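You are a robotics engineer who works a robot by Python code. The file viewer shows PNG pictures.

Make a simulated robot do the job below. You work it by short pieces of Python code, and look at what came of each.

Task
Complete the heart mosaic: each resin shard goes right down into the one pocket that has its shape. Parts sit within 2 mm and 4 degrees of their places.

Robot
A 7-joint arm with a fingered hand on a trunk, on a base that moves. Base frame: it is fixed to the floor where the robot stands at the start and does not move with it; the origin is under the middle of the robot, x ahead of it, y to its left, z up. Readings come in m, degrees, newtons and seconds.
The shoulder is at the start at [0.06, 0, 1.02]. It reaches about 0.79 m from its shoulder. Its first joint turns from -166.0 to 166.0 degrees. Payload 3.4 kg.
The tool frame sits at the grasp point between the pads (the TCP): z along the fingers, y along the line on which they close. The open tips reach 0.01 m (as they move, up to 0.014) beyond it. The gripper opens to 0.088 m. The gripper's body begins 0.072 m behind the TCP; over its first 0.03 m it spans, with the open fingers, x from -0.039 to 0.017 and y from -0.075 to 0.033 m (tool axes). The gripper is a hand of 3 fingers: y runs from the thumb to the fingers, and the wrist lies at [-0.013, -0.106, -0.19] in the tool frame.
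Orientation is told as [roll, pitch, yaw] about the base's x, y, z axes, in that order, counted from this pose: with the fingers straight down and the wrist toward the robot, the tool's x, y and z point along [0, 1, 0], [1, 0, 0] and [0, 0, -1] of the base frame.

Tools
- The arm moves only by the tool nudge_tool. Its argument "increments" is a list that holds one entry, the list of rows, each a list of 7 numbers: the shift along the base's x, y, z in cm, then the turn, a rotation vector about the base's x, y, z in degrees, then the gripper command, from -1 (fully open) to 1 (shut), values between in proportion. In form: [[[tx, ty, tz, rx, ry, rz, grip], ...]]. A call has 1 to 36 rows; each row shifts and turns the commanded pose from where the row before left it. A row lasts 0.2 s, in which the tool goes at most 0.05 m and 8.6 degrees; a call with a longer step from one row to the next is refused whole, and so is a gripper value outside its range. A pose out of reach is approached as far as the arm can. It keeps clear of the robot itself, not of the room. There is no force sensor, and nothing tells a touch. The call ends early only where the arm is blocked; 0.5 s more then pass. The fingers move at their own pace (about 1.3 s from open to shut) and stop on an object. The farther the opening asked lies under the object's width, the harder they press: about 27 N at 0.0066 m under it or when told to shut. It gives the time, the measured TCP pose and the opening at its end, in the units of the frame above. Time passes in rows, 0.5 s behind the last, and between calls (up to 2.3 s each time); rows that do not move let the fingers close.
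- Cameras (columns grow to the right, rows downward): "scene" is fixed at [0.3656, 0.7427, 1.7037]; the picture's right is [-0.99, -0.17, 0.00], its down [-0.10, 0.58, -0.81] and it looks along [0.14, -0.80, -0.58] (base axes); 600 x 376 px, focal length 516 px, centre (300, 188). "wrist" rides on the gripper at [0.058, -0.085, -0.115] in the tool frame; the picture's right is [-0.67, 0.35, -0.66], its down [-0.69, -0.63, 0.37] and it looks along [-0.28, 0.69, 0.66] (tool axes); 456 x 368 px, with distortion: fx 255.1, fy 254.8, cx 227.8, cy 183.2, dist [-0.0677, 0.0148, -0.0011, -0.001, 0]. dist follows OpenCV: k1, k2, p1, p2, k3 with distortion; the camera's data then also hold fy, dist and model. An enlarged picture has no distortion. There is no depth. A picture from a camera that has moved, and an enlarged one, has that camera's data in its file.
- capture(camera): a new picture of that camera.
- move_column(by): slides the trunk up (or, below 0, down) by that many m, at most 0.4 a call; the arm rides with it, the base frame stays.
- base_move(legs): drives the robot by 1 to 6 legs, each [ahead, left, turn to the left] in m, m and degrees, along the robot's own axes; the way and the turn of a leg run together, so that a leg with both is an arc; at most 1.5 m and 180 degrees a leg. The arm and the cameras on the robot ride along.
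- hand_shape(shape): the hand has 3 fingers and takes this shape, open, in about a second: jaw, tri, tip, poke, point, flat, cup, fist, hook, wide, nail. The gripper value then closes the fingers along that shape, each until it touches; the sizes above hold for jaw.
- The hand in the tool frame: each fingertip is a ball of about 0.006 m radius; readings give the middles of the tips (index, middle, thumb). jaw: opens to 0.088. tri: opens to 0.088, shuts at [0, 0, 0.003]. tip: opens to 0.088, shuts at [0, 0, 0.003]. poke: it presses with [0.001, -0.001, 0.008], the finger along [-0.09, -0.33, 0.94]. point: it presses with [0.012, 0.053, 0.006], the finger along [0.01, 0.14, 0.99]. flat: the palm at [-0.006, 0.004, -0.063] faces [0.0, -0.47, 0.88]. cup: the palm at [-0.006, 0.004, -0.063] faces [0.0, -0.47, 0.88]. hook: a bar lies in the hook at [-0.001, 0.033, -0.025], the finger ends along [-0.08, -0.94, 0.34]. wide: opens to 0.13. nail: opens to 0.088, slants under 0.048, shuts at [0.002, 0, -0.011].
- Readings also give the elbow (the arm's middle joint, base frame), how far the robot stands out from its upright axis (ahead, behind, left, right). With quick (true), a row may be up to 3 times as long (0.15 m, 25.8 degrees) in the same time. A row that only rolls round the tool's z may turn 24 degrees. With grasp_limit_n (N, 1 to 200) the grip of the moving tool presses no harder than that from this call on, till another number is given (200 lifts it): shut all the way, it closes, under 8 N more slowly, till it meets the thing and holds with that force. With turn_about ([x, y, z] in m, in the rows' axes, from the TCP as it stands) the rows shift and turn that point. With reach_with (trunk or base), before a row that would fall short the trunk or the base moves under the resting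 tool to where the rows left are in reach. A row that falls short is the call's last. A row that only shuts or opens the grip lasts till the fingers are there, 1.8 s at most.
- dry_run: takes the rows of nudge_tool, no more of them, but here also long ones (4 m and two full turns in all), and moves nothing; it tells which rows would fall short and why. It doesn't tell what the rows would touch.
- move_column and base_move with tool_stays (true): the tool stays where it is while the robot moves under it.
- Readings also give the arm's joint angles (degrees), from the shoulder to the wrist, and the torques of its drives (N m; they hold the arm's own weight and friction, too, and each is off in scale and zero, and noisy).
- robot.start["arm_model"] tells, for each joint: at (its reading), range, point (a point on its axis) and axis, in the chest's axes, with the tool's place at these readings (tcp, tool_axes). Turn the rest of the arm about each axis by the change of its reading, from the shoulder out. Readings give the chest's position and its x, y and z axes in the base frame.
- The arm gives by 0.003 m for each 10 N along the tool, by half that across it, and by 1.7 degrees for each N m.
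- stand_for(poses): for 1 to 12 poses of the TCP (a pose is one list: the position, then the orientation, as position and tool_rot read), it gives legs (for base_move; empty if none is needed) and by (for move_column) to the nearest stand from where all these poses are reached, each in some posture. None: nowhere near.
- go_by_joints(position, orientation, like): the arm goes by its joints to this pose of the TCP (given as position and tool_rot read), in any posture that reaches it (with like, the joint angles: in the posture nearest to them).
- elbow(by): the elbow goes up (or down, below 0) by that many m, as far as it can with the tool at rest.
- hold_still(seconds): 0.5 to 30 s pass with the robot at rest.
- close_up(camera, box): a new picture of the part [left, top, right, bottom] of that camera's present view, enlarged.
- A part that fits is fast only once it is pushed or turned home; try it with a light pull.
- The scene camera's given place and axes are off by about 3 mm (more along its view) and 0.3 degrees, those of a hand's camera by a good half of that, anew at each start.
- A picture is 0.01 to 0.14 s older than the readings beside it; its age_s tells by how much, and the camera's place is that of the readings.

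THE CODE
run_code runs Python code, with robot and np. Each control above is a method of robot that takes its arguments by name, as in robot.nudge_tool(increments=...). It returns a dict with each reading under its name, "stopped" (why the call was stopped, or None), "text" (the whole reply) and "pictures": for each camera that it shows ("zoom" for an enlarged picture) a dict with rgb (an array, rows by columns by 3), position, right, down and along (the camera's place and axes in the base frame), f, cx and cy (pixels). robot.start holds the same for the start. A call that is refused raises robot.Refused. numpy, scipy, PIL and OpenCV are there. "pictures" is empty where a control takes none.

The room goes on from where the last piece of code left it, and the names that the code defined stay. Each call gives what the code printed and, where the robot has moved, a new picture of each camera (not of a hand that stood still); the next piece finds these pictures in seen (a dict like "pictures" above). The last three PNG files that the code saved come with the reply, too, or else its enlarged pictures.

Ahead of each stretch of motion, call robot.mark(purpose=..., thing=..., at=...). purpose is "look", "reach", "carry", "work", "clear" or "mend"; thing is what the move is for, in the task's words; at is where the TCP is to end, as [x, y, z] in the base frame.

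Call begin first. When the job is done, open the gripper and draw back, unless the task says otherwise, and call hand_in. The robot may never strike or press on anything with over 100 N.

Request:
begin()

```text
The code runs in /workdir/runs/start0.
t: 0.0
position: [0.1171, -0.3441, 1.089]
tool_rot: [0.0, -0.1, -0.1]
grip_width: 0.0875
shape: jaw
fingertips: [[0.0048, 0.0491, 0.0023], [-0.0098, 0.05, 0.0034], [-0.0001, -0.0497, 0.0005]]
joint angles: [-9.1, -29.0, -84.4, 93.5, 7.2, 80.2, -77.5]
joint torques: [0.39, 4.27, 2.7, -4.48, 0.4, -0.11, 0.06]
elbow: [-0.0538, -0.0539, 1.2505]
trunk travel left (down, up): [-0.493, 0.097]
robot x, y, heading: [0.0017, 0.0022, 0.1]
stands out: [0.245, 0.245, 0.238, 0.399]
chest position: [-0.0001, 0.0008, 1.0194]
chest axes: [[1.0, 0.0, 0.0011], [0.0, 1.0, 0.0], [-0.0011, 0.0, 1.0]]
at 0 s; pictures: scene, wrist
```

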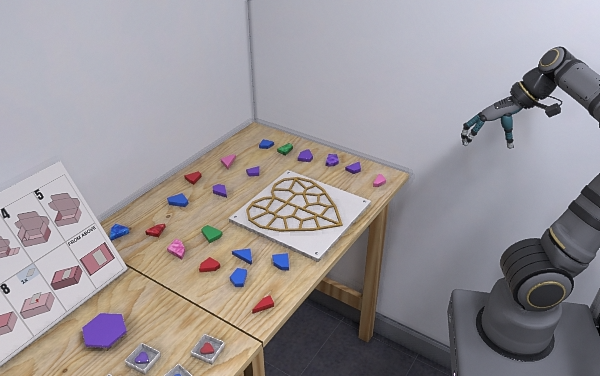

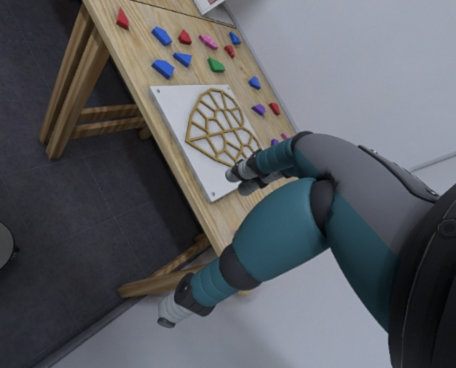

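```python
import numpy as np, cv2, json
from PIL import Image
print(robot.start.keys())
for k,v in robot.start['pictures'].items():
    print(k,{a:b for a,b in v.items() if a!='rgb'})
print(robot.start['arm_model'])
r=robot.close_up(camera='scene',box=[220,160,380,270])
print(r.keys()); print(r['text'])
z=r['pictures']['zoom']; print({a:b for a,b in z.items() if a!='rgb'}, z['rgb'].shape)
r=robot.close_up(camera='scene',box=[100,120,420,330])
```

```text
dict_keys(['stopped', 'text', 't', 'position', 'tool_rot', 'grip_width', 'shape', 'fingertips', 'joint angles', 'joint torques', 'elbow', 'trunk travel left (down, up)', 'robot x, y, heading', 'stands out', 'chest position', 'chest axes', 'pictures', 'arm_model'])
scene {'position': array([0.3656, 0.7427, 1.7037]), 'right': array([-0.9855, -0.1695,  0.    ]), 'down': array([-0.0989,  0.5752, -0.812 ]), 'along': array([ 0.1376, -0.8003, -0.5836]), 'f': 516.5, 'cx': 300.0, 'cy': 188.0, 'age_s': 0.138}
wrist {'position': array([ 0.0324, -0.2855,  1.2029]), 'right': array([ 0.3461, -0.6697,  0.6571]), 'down': array([-0.6301, -0.6848, -0.3661]), 'along': array([ 0.6952, -0.2873, -0.6589]), 'f': 255.1, 'cx': 227.8, 'cy': 183.2, 'fy': 254.8, 'dist': array([-0.0677,  0.0148, -0.0011, -0.001 ,  0.    ]), 'model': 'radial', 'age_s': 0.122}
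{'at': [-9.11, -28.95, -84.36, 93.49, 7.19, 80.2, -77.53], 'range': [[-164.0, 164.0], [-84.0, 118.0], [-147.0, 147.0], [2.0, 147.0], [-164.0, 164.0], [-115.0, 115.0], [-172.0, 172.0]], 'point': [[0.061, 0.0, -0.1532], [0.0612, 0.0, 0.0003], [0.0239, -0.006, 0.0687], [-0.0547, -0.0532, 0.2299], [-0.0436, -0.1535, 0.2593], [0.0137, -0.3568, 0.258], [0.0558, -0.3569, 0.2021]], 'axis': [[-0.0011, 0.0, -1.0], [-0.1584, 0.9874, 0.0002], [-0.477, -0.0767, 0.8756], [0.8448, 0.235, 0.4808], [0.2712, -0.9625, -0.006], [0.7804, 0.2162, 0.5867], [0.6014, -0.0023, -0.799]], 'slides': [False, False, False, False, False, False, False], 'tcp': [0.1195, -0.3446, 0.0682], 'tool_axes': [[0.0011, 1.0, -0.0021], [1.0, -0.0011, -0.0006], [-0.0006, -0.0021, -1.0]]}
dict_keys(['stopped', 'text', '3.42 times; it has an f, cx and cy of its own', 'pictures'])
3.42 times; it has an f, cx and cy of its own
{'position': array([0.3656, 0.7427, 1.7037]), 'right': array([-0.9855, -0.1695,  0.    ]), 'down': array([-0.0989,  0.5752, -0.812 ]), 'along': array([ 0.1376, -0.8003, -0.5836]), 'f': 1765.6, 'cx': 300.0, 'cy': 95.7, 'age_s': 0.138} (376, 600, 3)
at 0 s; pictures: 002_zoom.png, 003_zoom.png
```

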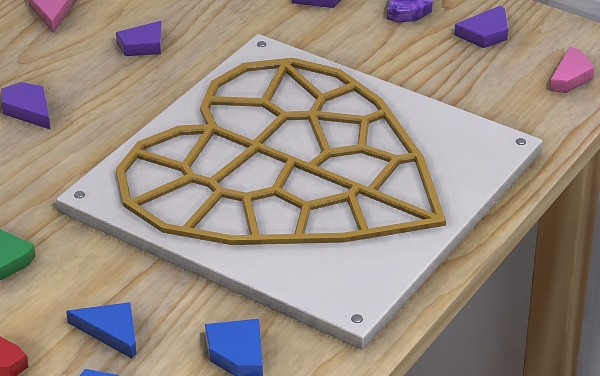

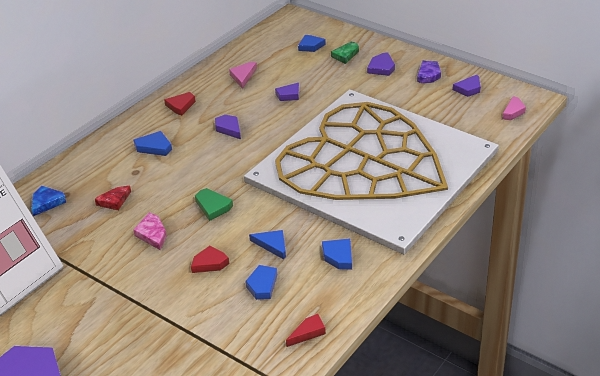

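```python
import os,pickle,time
print(os.getcwd(), os.listdir('.'))
def zoom(cam,box):
    r=robot.close_up(camera=cam,box=[float(b) for b in box]); return r['pictures']['zoom']
z=zoom('scene',[250,170,350,232.67]); print({a:b for a,b in z.items() if a!='rgb'}, z['rgb'].shape)
z2=zoom('wrist',[180,80,256,141.33]); print({a:b for a,b in z2.items() if a!='rgb'}, z2['rgb'].shape)
z3=zoom('wrist',[130,0,330,200]); print({a:b for a,b in z3.items() if a!='rgb'}, z3['rgb'].shape)
```

```text
/workdir/runs/start0 ['now.json', '.link', '.new', '.mark', '.shown', 'printed.txt', 'pics']
{'position': array([0.3656, 0.7427, 1.7037]), 'right': array([-0.9855, -0.1695,  0.    ]), 'down': array([-0.0989,  0.5752, -0.812 ]), 'along': array([ 0.1376, -0.8003, -0.5836]), 'f': 3097.5, 'cx': 300.0, 'cy': 107.9, 'age_s': 0.138} (376, 600, 3)
{'position': array([ 0.0324, -0.2855,  1.2029]), 'right': array([ 0.3461, -0.6697,  0.6571]), 'down': array([-0.6301, -0.6848, -0.3661]), 'along': array([ 0.6952, -0.2873, -0.6589]), 'f': 1513.0, 'cx': 286.5, 'cy': 620.5, 'age_s': 0.122} (373, 456, 3)
{'position': array([ 0.0324, -0.2855,  1.2029]), 'right': array([ 0.3461, -0.6697,  0.6571]), 'down': array([-0.6301, -0.6848, -0.3661]), 'along': array([ 0.6952, -0.2873, -0.6589]), 'f': 456.6, 'cx': 223.2, 'cy': 341.8, 'age_s': 0.122} (373, 456, 3)
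at 0 s; pictures: 004_zoom.png, 005_zoom.png, 006_zoom.png
```

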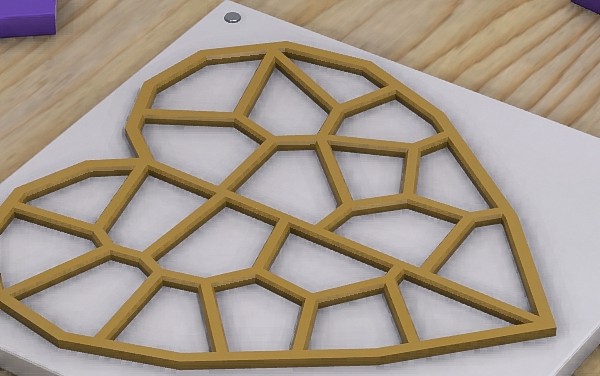

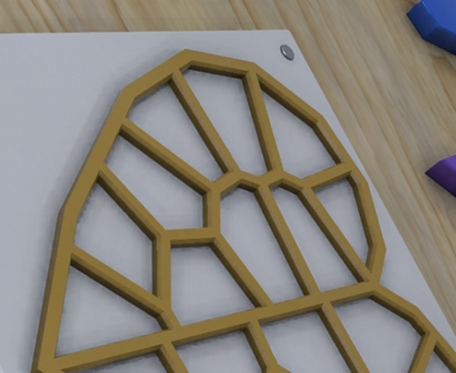

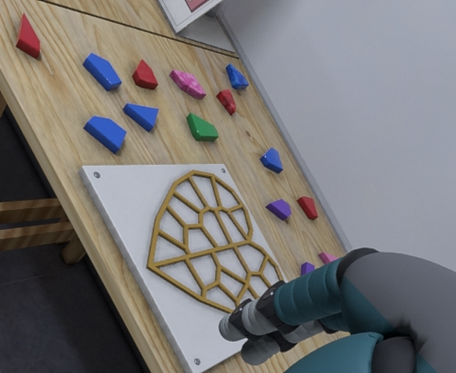

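```python
def ray(c,u,v):
    x=(np.asarray(u,float)-c['cx'])/c['f']; y=(np.asarray(v,float)-c['cy'])/c.get('fy',c['f'])
    if 'dist' in c and c['dist'] is not None:
        p=cv2.undistortPoints(np.stack([np.atleast_1d(x),np.atleast_1d(y)],-1).reshape(-1,1,2).astype(np.float64),np.eye(3),np.array(c['dist'],float)).reshape(-1,2)
        x=p[:,0].reshape(np.shape(x)); y=p[:,1].reshape(np.shape(y))
    d=np.multiply.outer(x,c['right'])+np.multiply.outer(y,c['down'])+c['along']
    return d/np.linalg.norm(d,axis=-1,keepdims=True)
def onz(c,u,v,z):
    d=ray(c,u,v); t=(z-c['position'][2])/d[...,2]
    return c['position']+d*np.asarray(t)[...,None]
def proj(c,P):
    Q=np.asarray(P,float)-c['position']
    w=Q@c['along']; x=Q@c['right']/w; y=Q@c['down']/w
    if 'dist' in c and c['dist'] is not None:
        k1,k2,p1,p2,k3=c['dist']; r2=x*x+y*y; k=1+k1*r2+k2*r2*r2+k3*r2**3
        x,y=x*k+2*p1*x*y+p2*(r2+2*x*x), y*k+p1*(r2+2*y*y)+2*p2*x*y
    return np.stack([c['f']*x+c['cx'],c.get('fy',c['f'])*y+c['cy']],-1)
def tri(obs):
    A=np.zeros((3,3));b=np.zeros(3)
    for c,(u,v) in obs:
        d=ray(c,u,v); M=np.eye(3)-np.outer(d,d); A+=M; b+=M@c['position']
    P=np.linalg.solve(A,b)
    res=[np.linalg.norm(np.cross(P-c['position'],ray(c,*uv))) for c,uv in obs]
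    return P,res
def tiles(cam,box,w,h,ov=0.85):
    T=[]
    nx=max(1,int(np.ceil((box[2]-box[0]-w)/(w*ov)))+1); ny=max(1,int(np.ceil((box[3]-box[1]-h)/(h*ov)))+1)
    for y in np.linspace(box[1],box[3]-h,ny):
        for x in np.linspace(box[0],box[2]-w,nx):
            T.append(zoom(cam,[x,y,x+w,y+h]))
    return T
S0=tiles('scene',[95,125,405,325],100,62.6)
W0=tiles('wrist',[105,0,305,215],76,61.3)
print(len(S0),len(W0))
def stitch(T,f=None):
    f=f or T[0]['f']
    xs=[];ys=[]
    for t in T:
        H,W=t['rgb'].shape[:2]
        xs+=[(0-t['cx'])/t['f'],(W-t['cx'])/t['f']]; ys+=[(0-t['cy'])/t['f'],(H-t['cy'])/t['f']]
    cx=-min(xs)*f; cy=-min(ys)*f; W_=int((max(xs)-min(xs))*f); H_=int((max(ys)-min(ys))*f)
    acc=np.zeros((H_,W_,3),np.float32); wt=np.zeros((H_,W_),np.float32)
    for t in T:
        H,W=t['rgb'].shape[:2]; s=f/t['f']
        M=np.array([[s,0,cx-s*t['cx']+0.5*s-0.5],[0,s,cy-s*t['cy']+0.5*s-0.5]])
        w=np.minimum.outer(np.minimum(np.arange(H)+1,H-np.arange(H)),np.minimum(np.arange(W)+1,W-np.arange(W))).astype(np.float32)**2
        a=cv2.warpAffine(t['rgb'].astype(np.float32),M,(W_,H_),flags=cv2.INTER_CUBIC,borderMode=cv2.BORDER_REPLICATE); ww=cv2.warpAffine(w,M,(W_,H_))
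        acc+=a*ww[...,None]; wt+=ww
    c={k:T[0][k] for k in('position','right','down','along')}
    c.update(f=f,cx=cx-0.5,cy=cy-0.5,rgb=np.clip(acc/np.maximum(wt,1e-6)[...,None],0,255).astype(np.uint8))
    return c
SC=stitch(S0); WC=stitch(W0)
print(SC['rgb'].shape,WC['rgb'].shape)
def save(name,img): Image.fromarray(np.ascontiguousarray(img)).save(name)
save('sc.png',SC['rgb']); save('wc.png',WC['rgb'])
```

```text
16 12
(1200, 1859, 3) (1239, 1162, 3)
at 0 s; pictures: sc.png, wc.png
```

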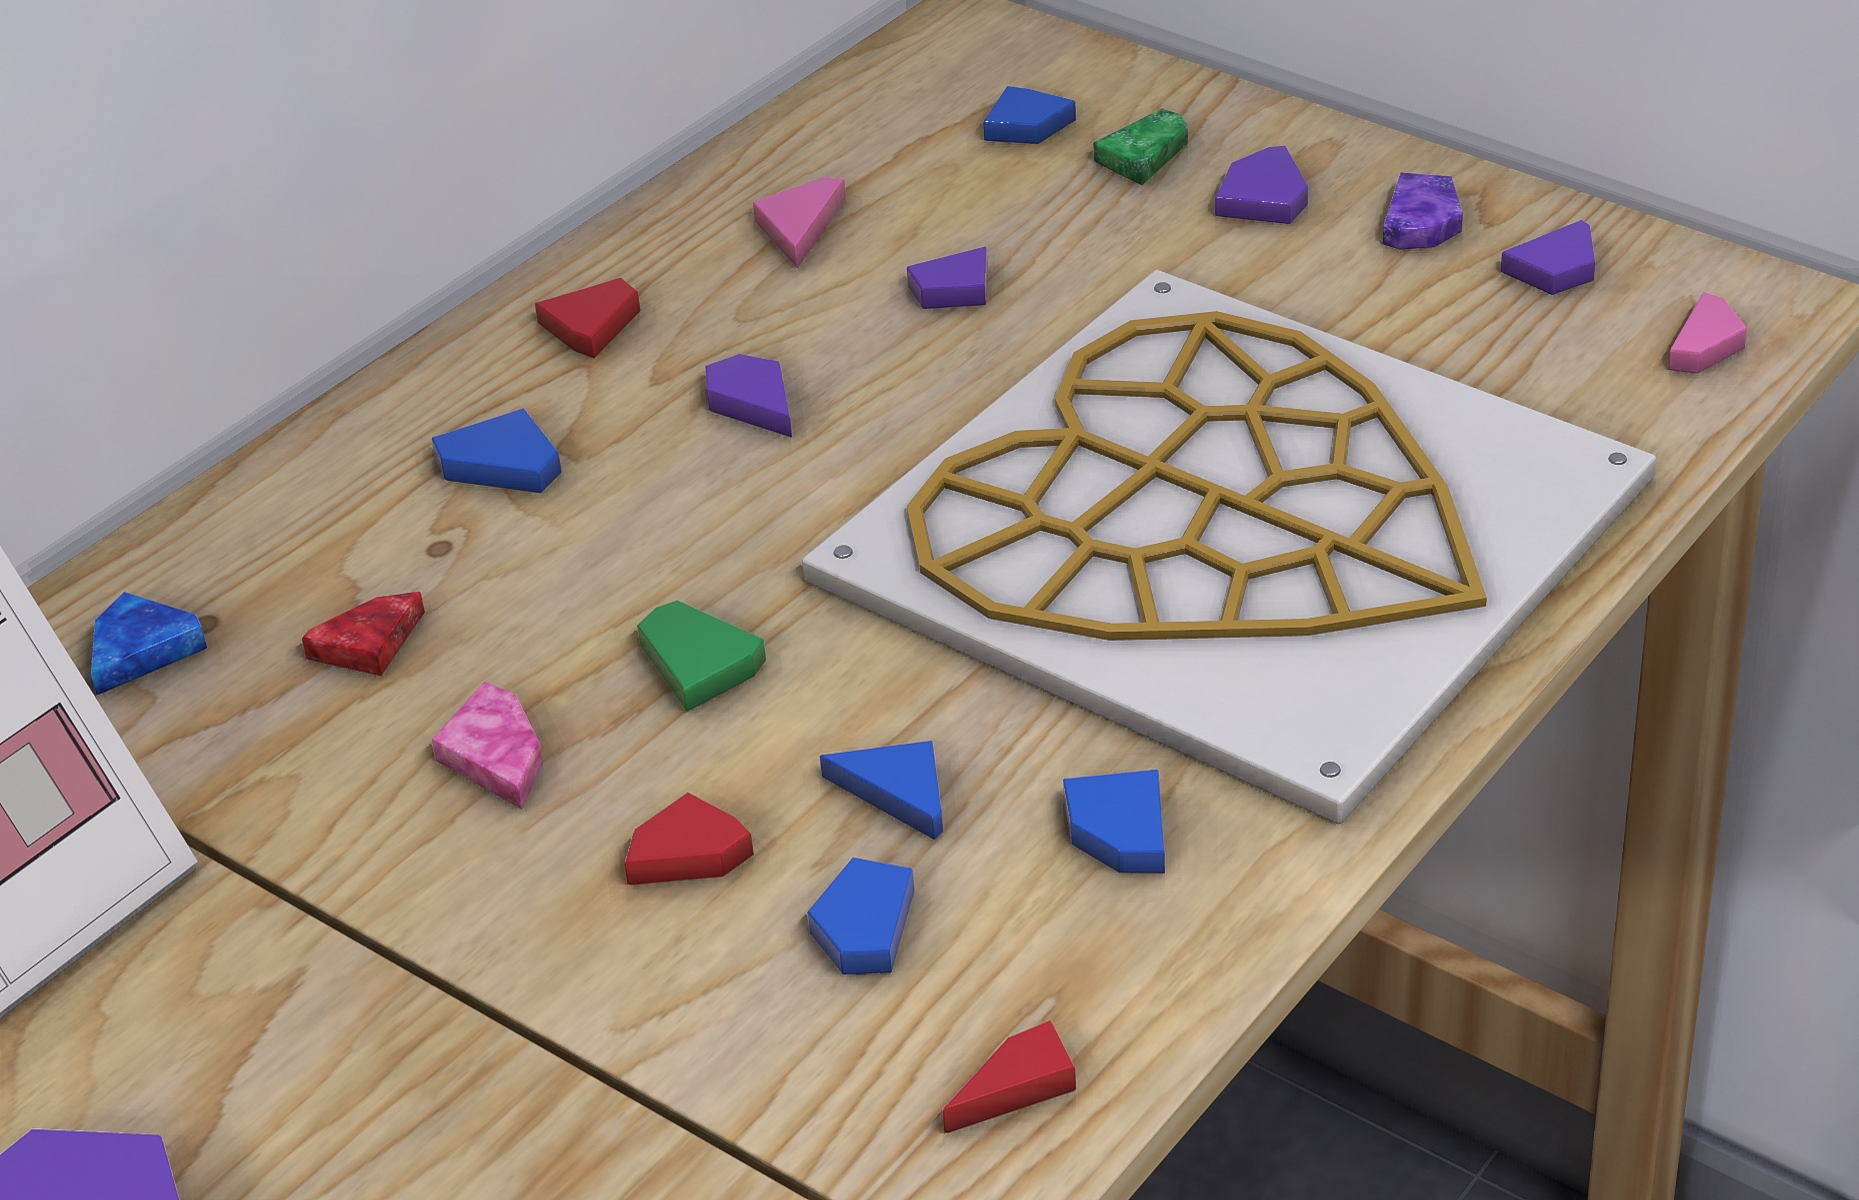

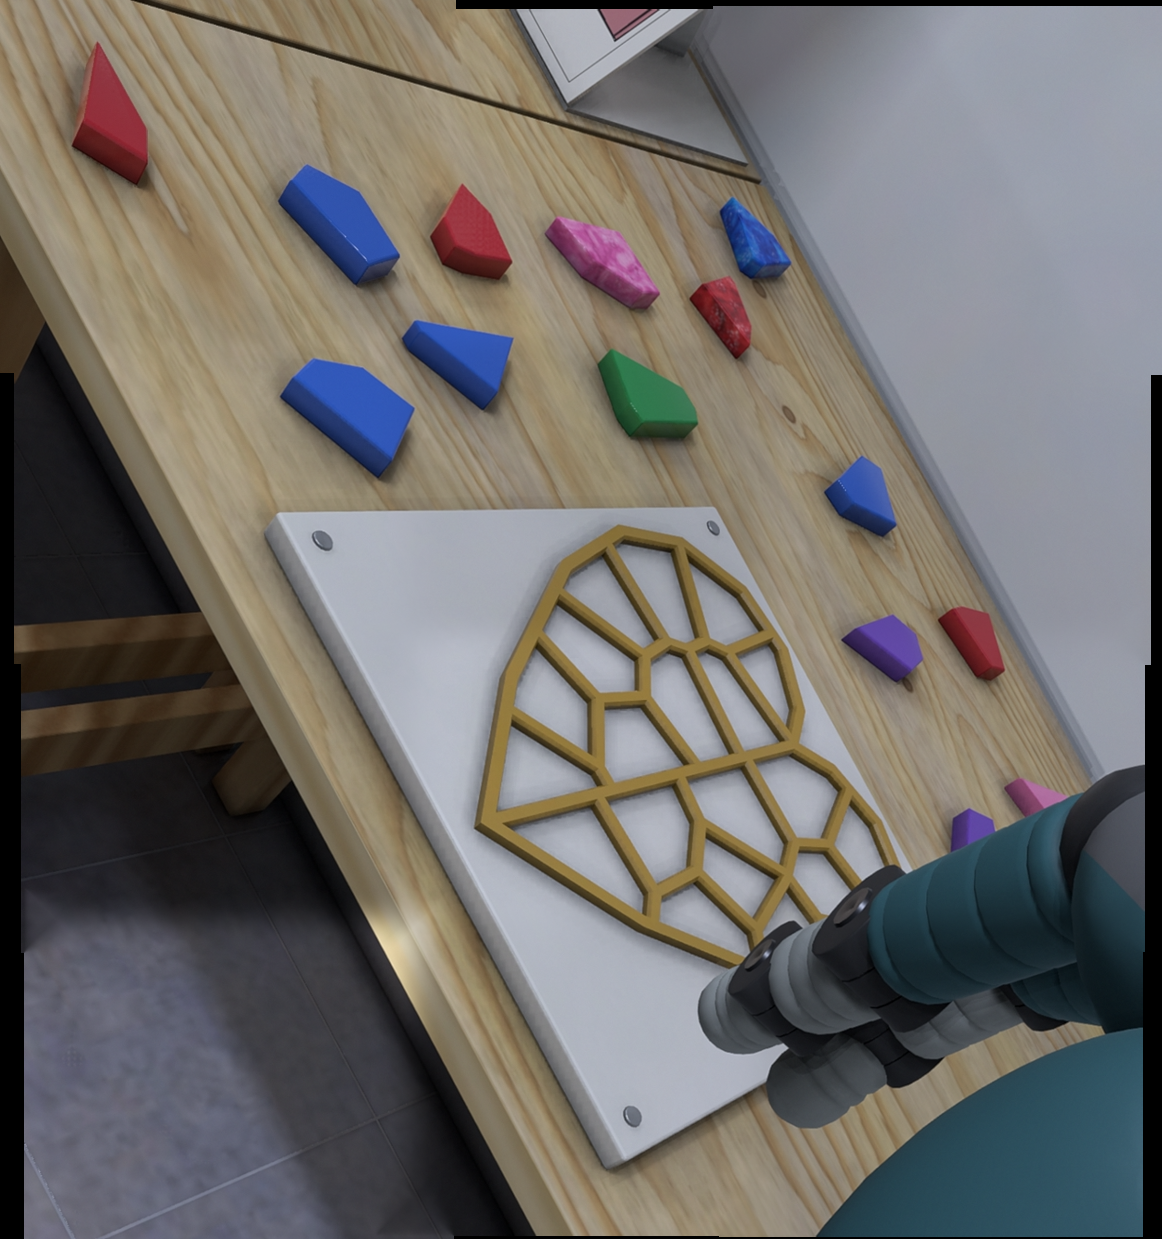

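```python
pairs={'s_nl':((1330,769),(322,540)),'s_fl':((843,551),(713,527)),'s_nr':((1617,458),(632,1116)),
'tip':((1486,596),(481,823)),'knot':((440,548),(789,414)),
'bluetri_a':((933,741),(497,392)),'bluetri_b':((821,756),(513,338)),'bluetri_c':((937,819),(414,321)),
'red_tip':((944,1109),(97,43)),
'plate_nl_top':((1339,803),(277,513)),'plate_nl_bot':((1339,823),(265,535))}
for k,(a,b) in pairs.items():
    P,res=tri([(SC,a),(WC,b)]); print(k,P.round(4),np.round(res,4))
```

```text
s_nl [ 0.4858 -0.2043  0.8172] [0.0002 0.0002]
s_fl [ 0.7242 -0.3087  0.8172] [0.001 0.001]
s_nr [ 0.3825 -0.436   0.8195] [0.0006 0.0006]
tip [ 0.4327 -0.3203  0.8229] [0.0005 0.0005]
knot [ 0.9144 -0.2965  0.8024] [0.0012 0.0012]
bluetri_a [ 0.6536 -0.1946  0.8154] [0.0004 0.0004]
bluetri_b [ 0.6978 -0.1782  0.8148] [0.0005 0.0005]
bluetri_c [ 0.6408 -0.1501  0.8148] [0.0001 0.0001]
red_tip [ 0.6008 -0.0019  0.814 ] [0.0001 0.0001]
plate_nl_top [ 0.4795 -0.1868  0.8153] [0.0001 0.0001]
plate_nl_bot [ 0.4795 -0.188   0.803 ] [0. 0.]
at 0 s; pictures: none, as the robot has not moved
```

```python
def ortho(c,z,xr,yr,res):
    # image: up = +x, left = +y
    xs=np.arange(xr[1],xr[0],-res); ys=np.arange(yr[1],yr[0],-res)
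    X,Y=np.meshgrid(xs,ys,indexing='ij')
    uv=proj(c,np.stack([X,Y,np.full_like(X,z)],-1)).astype(np.float32)
    return cv2.remap(c['rgb'],uv[...,0],uv[...,1],cv2.INTER_CUBIC)
def grid(img,xr,yr,res,step=0.05):
    img=img.copy()
    for x in np.arange(np.ceil(xr[0]/step)*step,xr[1],step):
        r=int(round((xr[1]-x)/res)); cv2.line(img,(0,r),(12,r),(0,0,0),1); cv2.putText(img,'%.2f'%x,(14,r+4),0,0.45,(0,0,0),1)
    for y in np.arange(np.ceil(yr[0]/step)*step,yr[1],step):
        r=int(round((yr[1]-y)/res)); cv2.line(img,(r,0),(r,12),(0,0,0),1); cv2.putText(img,'%.2f'%y,(r-20,26),0,0.45,(0,0,0),1)
    return img
xr=(0.25,1.05);yr=(-0.85,0.05)
save('o1.png',grid(ortho(SC,0.815,xr,yr,0.0006),xr,yr,0.0006))
xr=(0.38,0.74);yr=(-0.56,-0.2)
save('o2.png',grid(ortho(SC,0.822,xr,yr,0.0003),xr,yr,0.0003))
save('o3.png',grid(ortho(WC,0.822,xr,yr,0.0003),xr,yr,0.0003))
```

```text
at 0 s; pictures: o1.png, o2.png, o3.png
```

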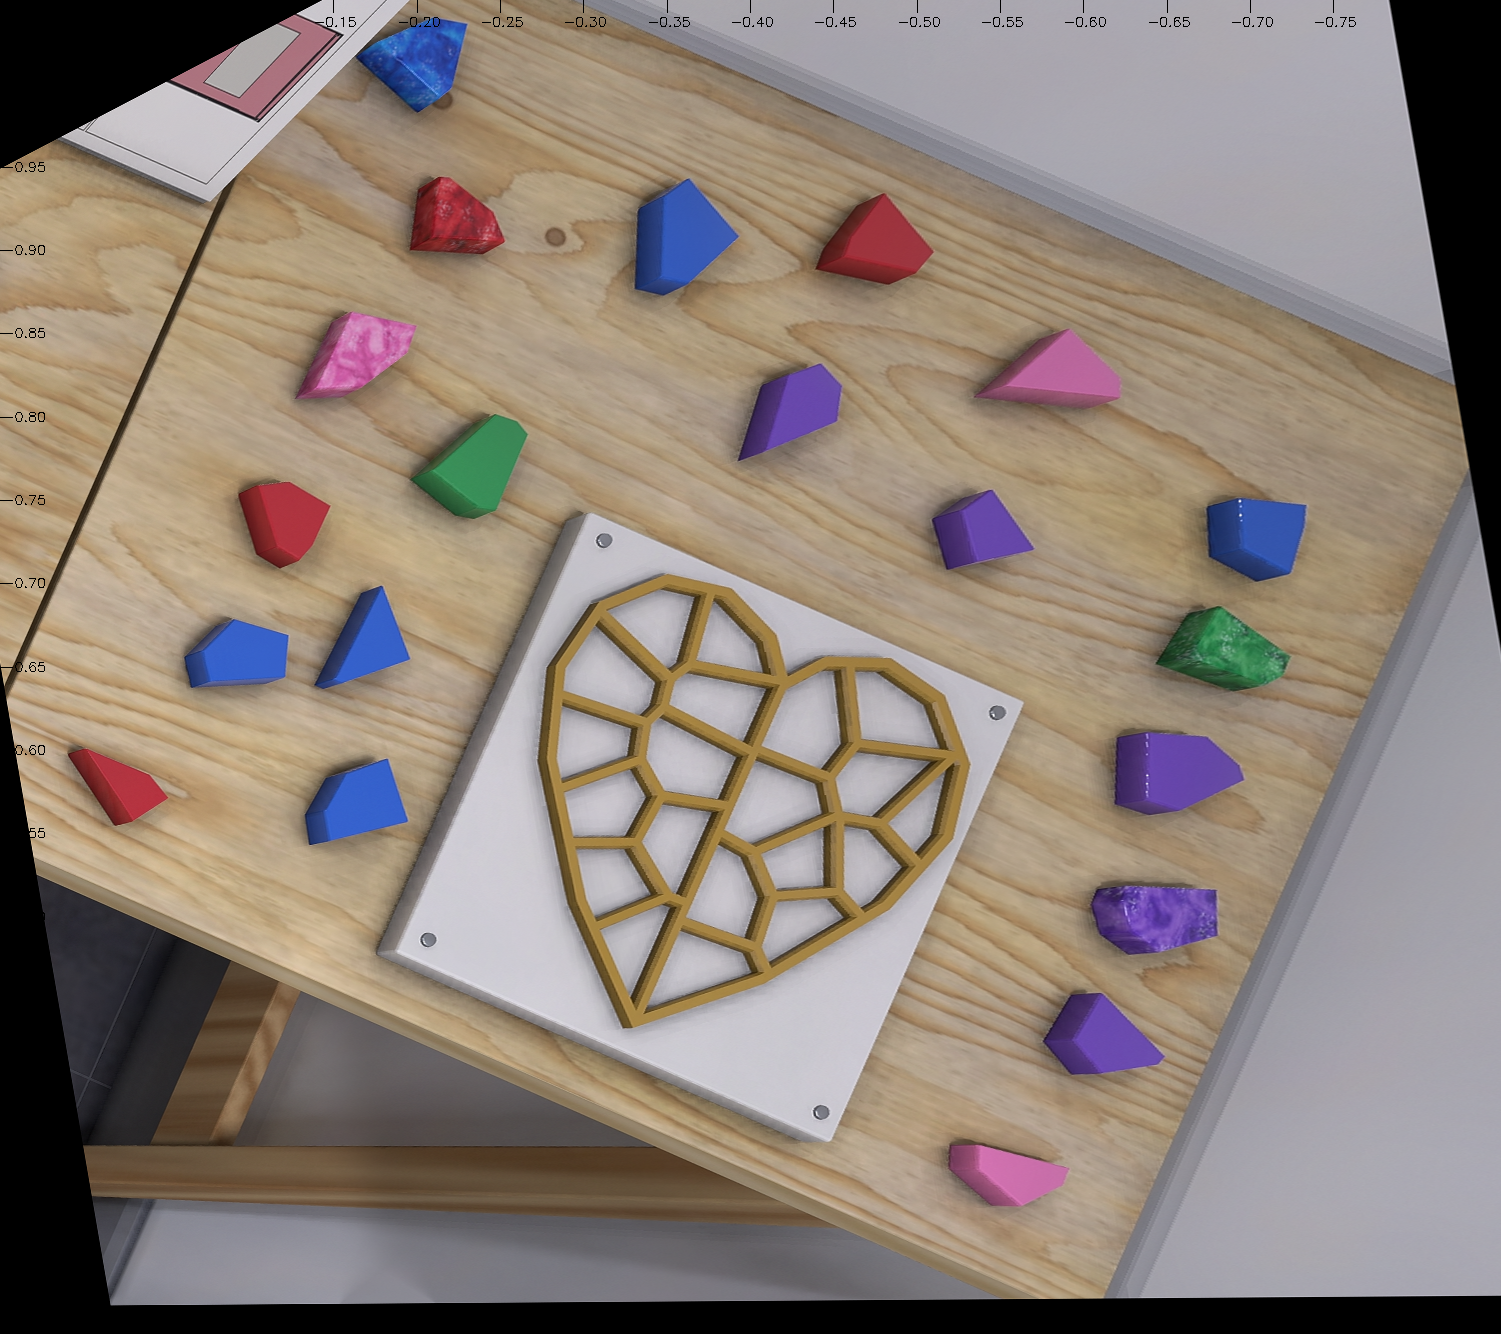

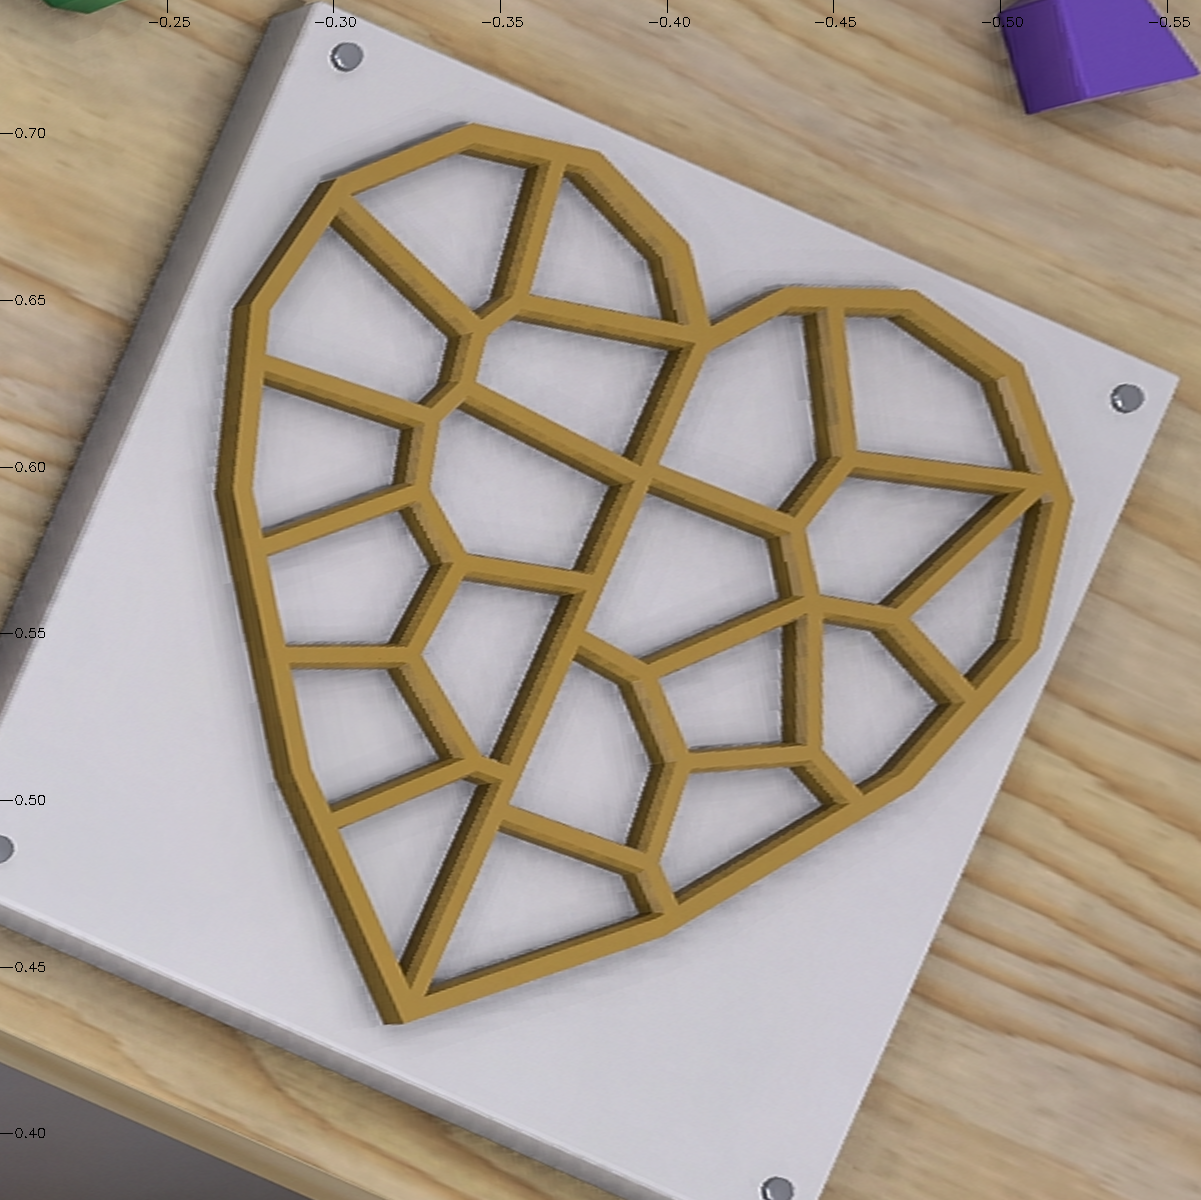

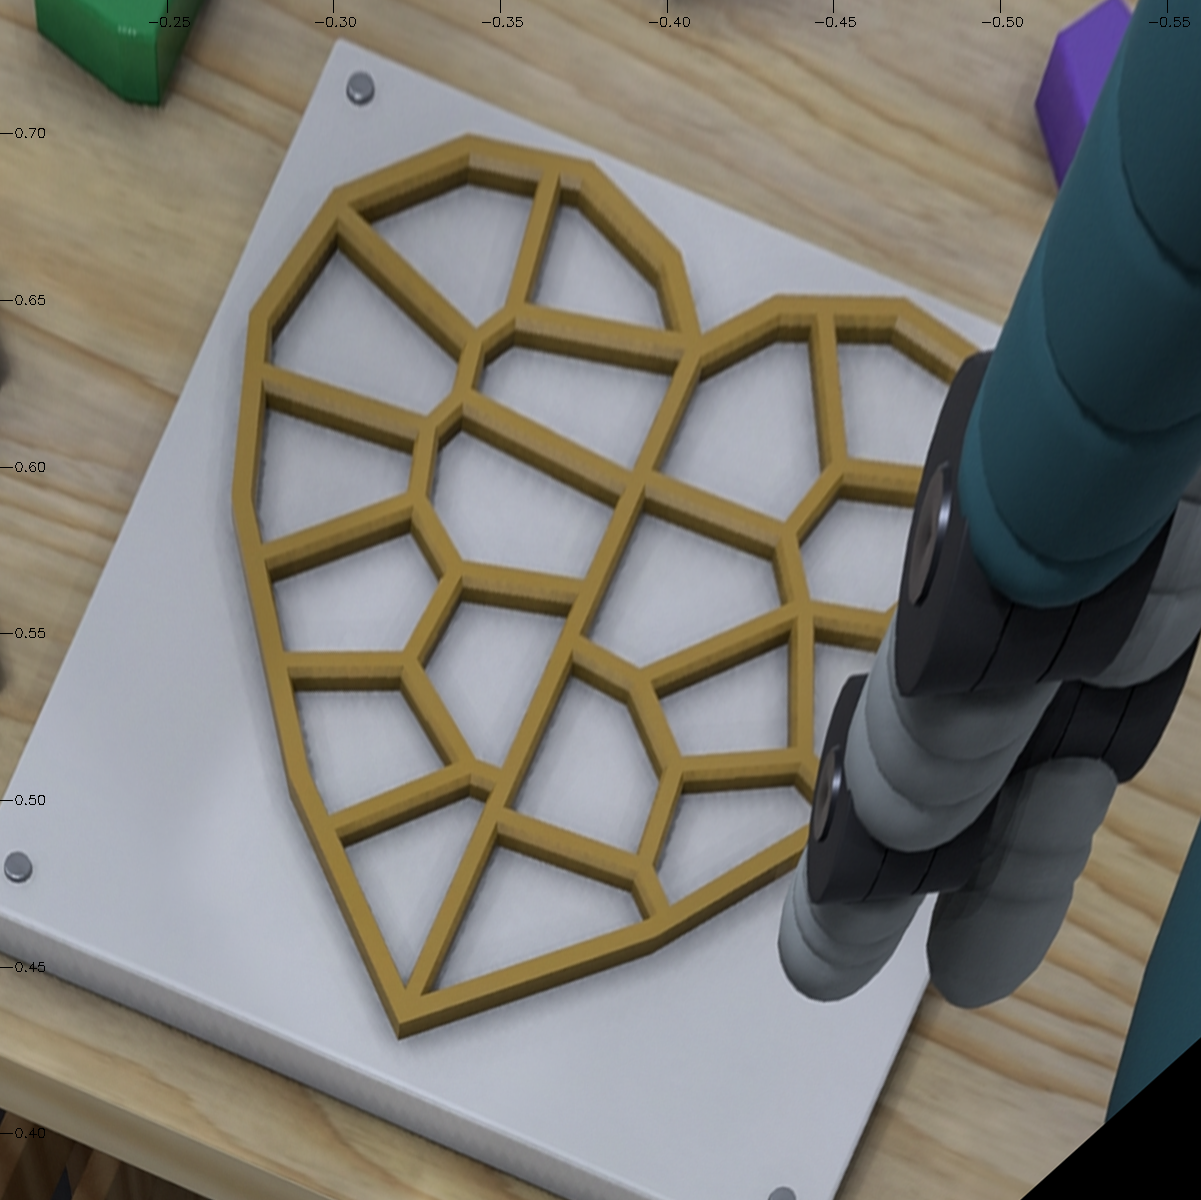

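```python
H0=stitch(tiles('scene',[440,40,600,165],100,62.6))
B0=stitch(tiles('scene',[200,170,600,376],200,125.3))
F0=stitch(tiles('wrist',[140,120,300,340],76,61.3))
save('a.png',H0['rgb']); save('b.png',B0['rgb']); save('c.png',F0['rgb'])
```

```text
at 0 s; pictures: a.png, b.png, c.png
```

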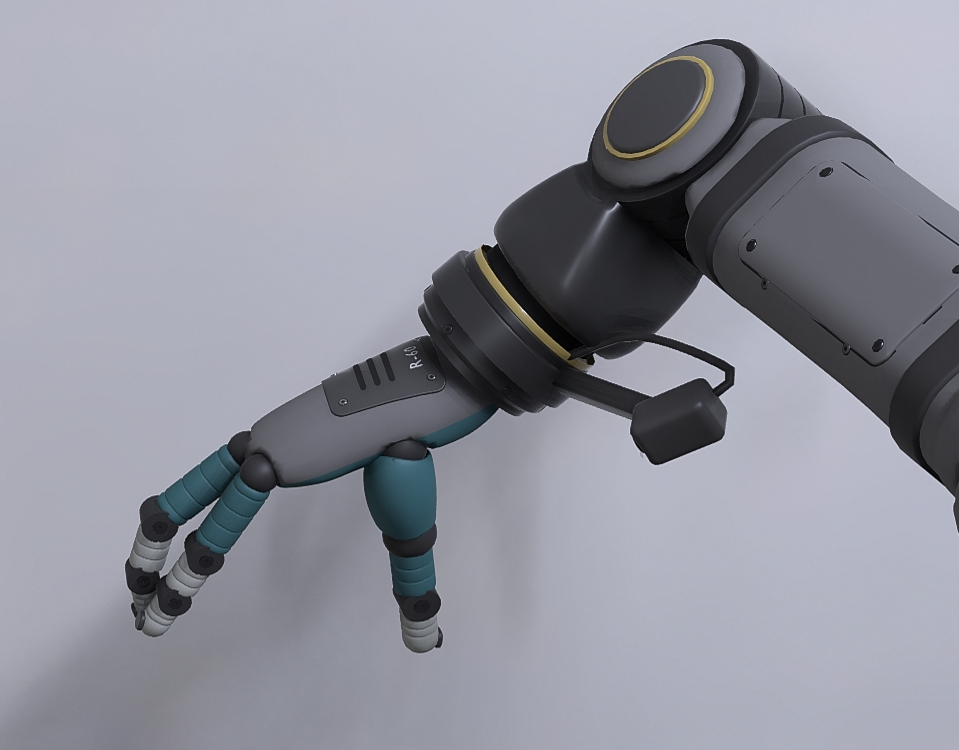

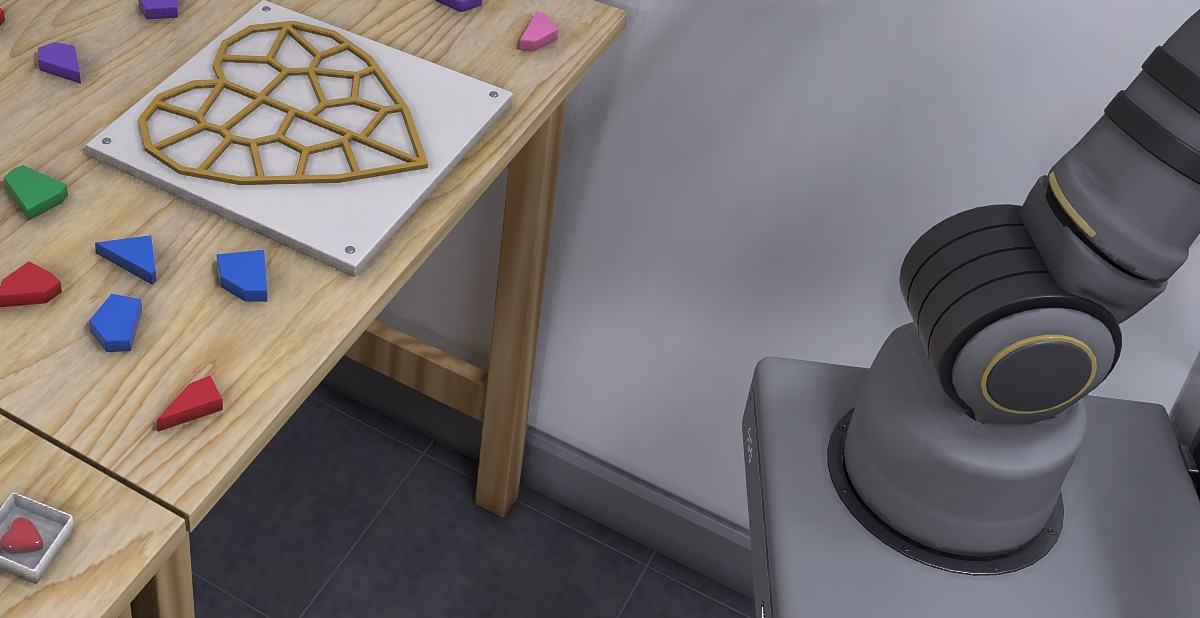

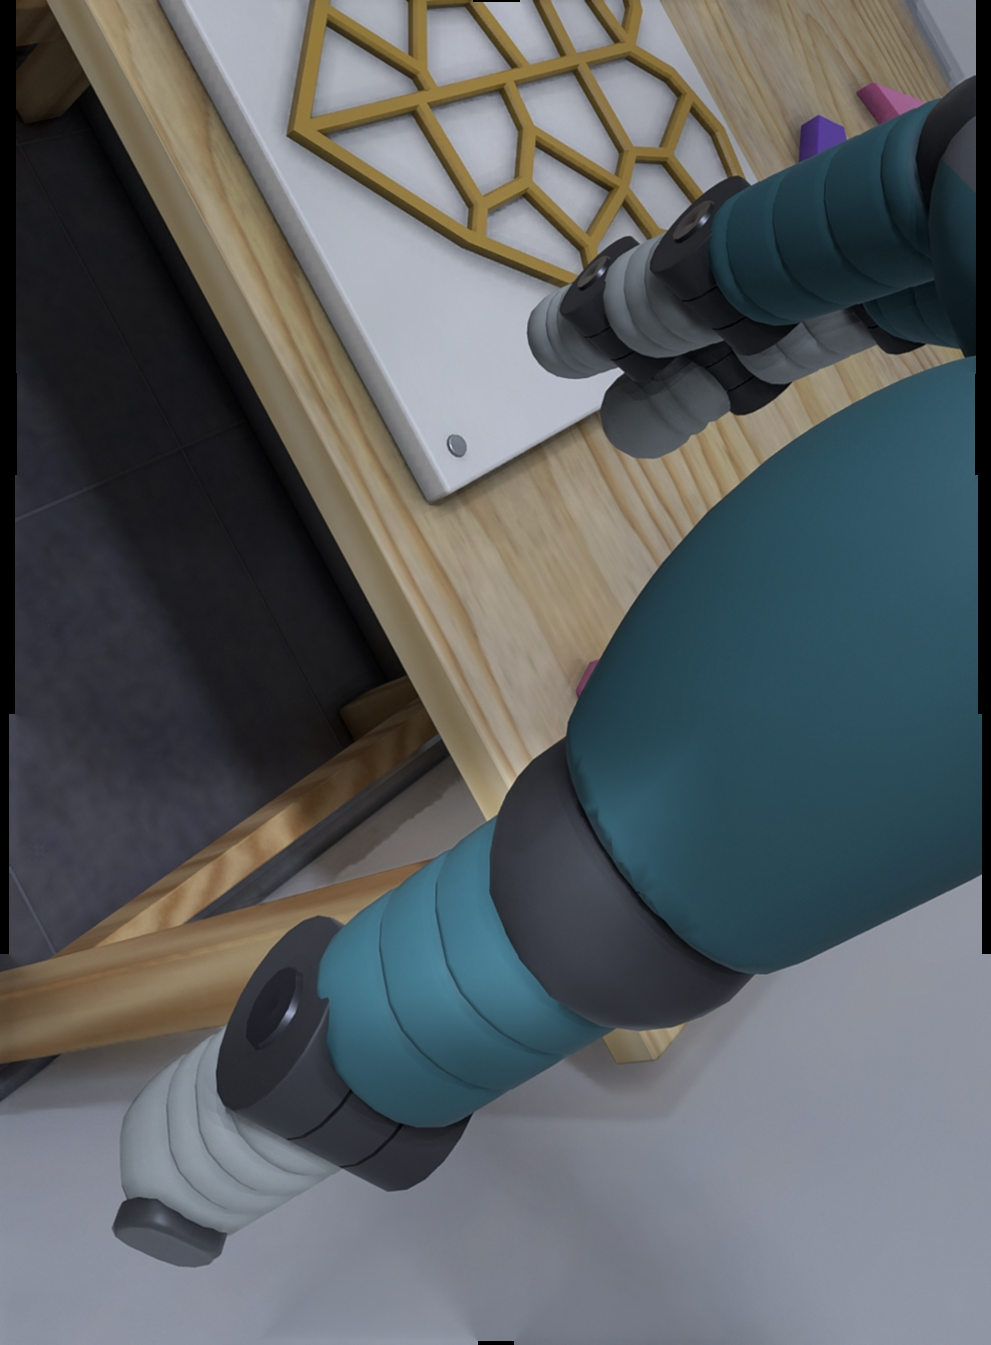

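```python
print('box corner',onz(B0,765,358,0.866), onz(B0,755,368,0.866), onz(B0,765,615,0.866),onz(B0,1162,404,0.866))
print('table corner R',onz(B0,627,10,0.802),'L',onz(B0,187,517,0.802), 'leg foot',onz(B0,503,518,0.0),onz(B0,477,505,0.0))
print('wall foot', onz(B0,530,487,0),onz(B0,750,580,0))
print('back',onz(SC,30,583,0.802),onz(SC,935,0,0.802),'right',onz(SC,1010,0,0.802),onz(SC,1858,284,0.802))
from scipy import ndimage as ndi
seeds={'B1':(1030,108),'G1':(1140,140),'V1':(1265,178),'V2':(1422,200),'V3':(1555,252),'P1':(1710,325),'P2':(800,205),'V4':(952,270),'R1':(590,305),'V5':(750,382),
'B2':(497,440),'B3':(147,628),'R2':(363,622),'G2':(700,640),'P3':(487,730),'B4':(890,775),'B5':(1115,808),'R3':(688,828),'B6':(860,905),'R4':(1025,1062)}
def lab(img): return cv2.cvtColor(img.astype(np.float32)/255,cv2.COLOR_RGB2Lab)
def score(img,kind):
    f=img.astype(np.float32)+4; s=f.sum(-1); r,g,b=[f[...,i]/s for i in range(3)]
    if kind in 'BV': return b-g*0.5-r*0.5
    if kind=='G': return g-r
    if kind=='R': return r-g
    if kind=='P': return (r+b)/2-g
crops=[]
for k,(u,v) in seeds.items():
    P=onz(SC,u,v,0.815)
    o=ortho(SC,0.815,(P[0]-0.04,P[0]+0.04),(P[1]-0.04,P[1]+0.05),0.00025)[:320,:360].copy()
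    cv2.putText(o,k,(5,20),0,0.7,(0,0,0),2); crops.append(o)
save('a.png',np.vstack([np.hstack(crops[i*5:i*5+5]) for i in range(4)]))
```

```text
box corner [ 0.16509305 -0.08939752  0.866     ] [ 0.17290111 -0.07819225  0.866     ] [0.18020057 0.12929174 0.866     ] [-0.10747155 -0.09202564  0.866     ]
table corner R [ 0.25641942 -0.62763497  0.802     ] L [0.56150814 0.07069197 0.802     ] leg foot [ 3.21378507e-01 -5.96650915e-01 -2.22044605e-16] [ 0.35708175 -0.61189097  0.        ]
wall foot [ 2.88567015e-01 -6.53872407e-01 -2.22044605e-16] [ 0.00382928 -0.55396012  0.        ]
back [ 1.09058234 -0.24275646  0.802     ] [ 0.81827131 -0.84675563  0.802     ] right [ 0.77389923 -0.85438736  0.802     ] [ 0.27001284 -0.63160585  0.802     ]
at 0 s; pictures: a.png
```

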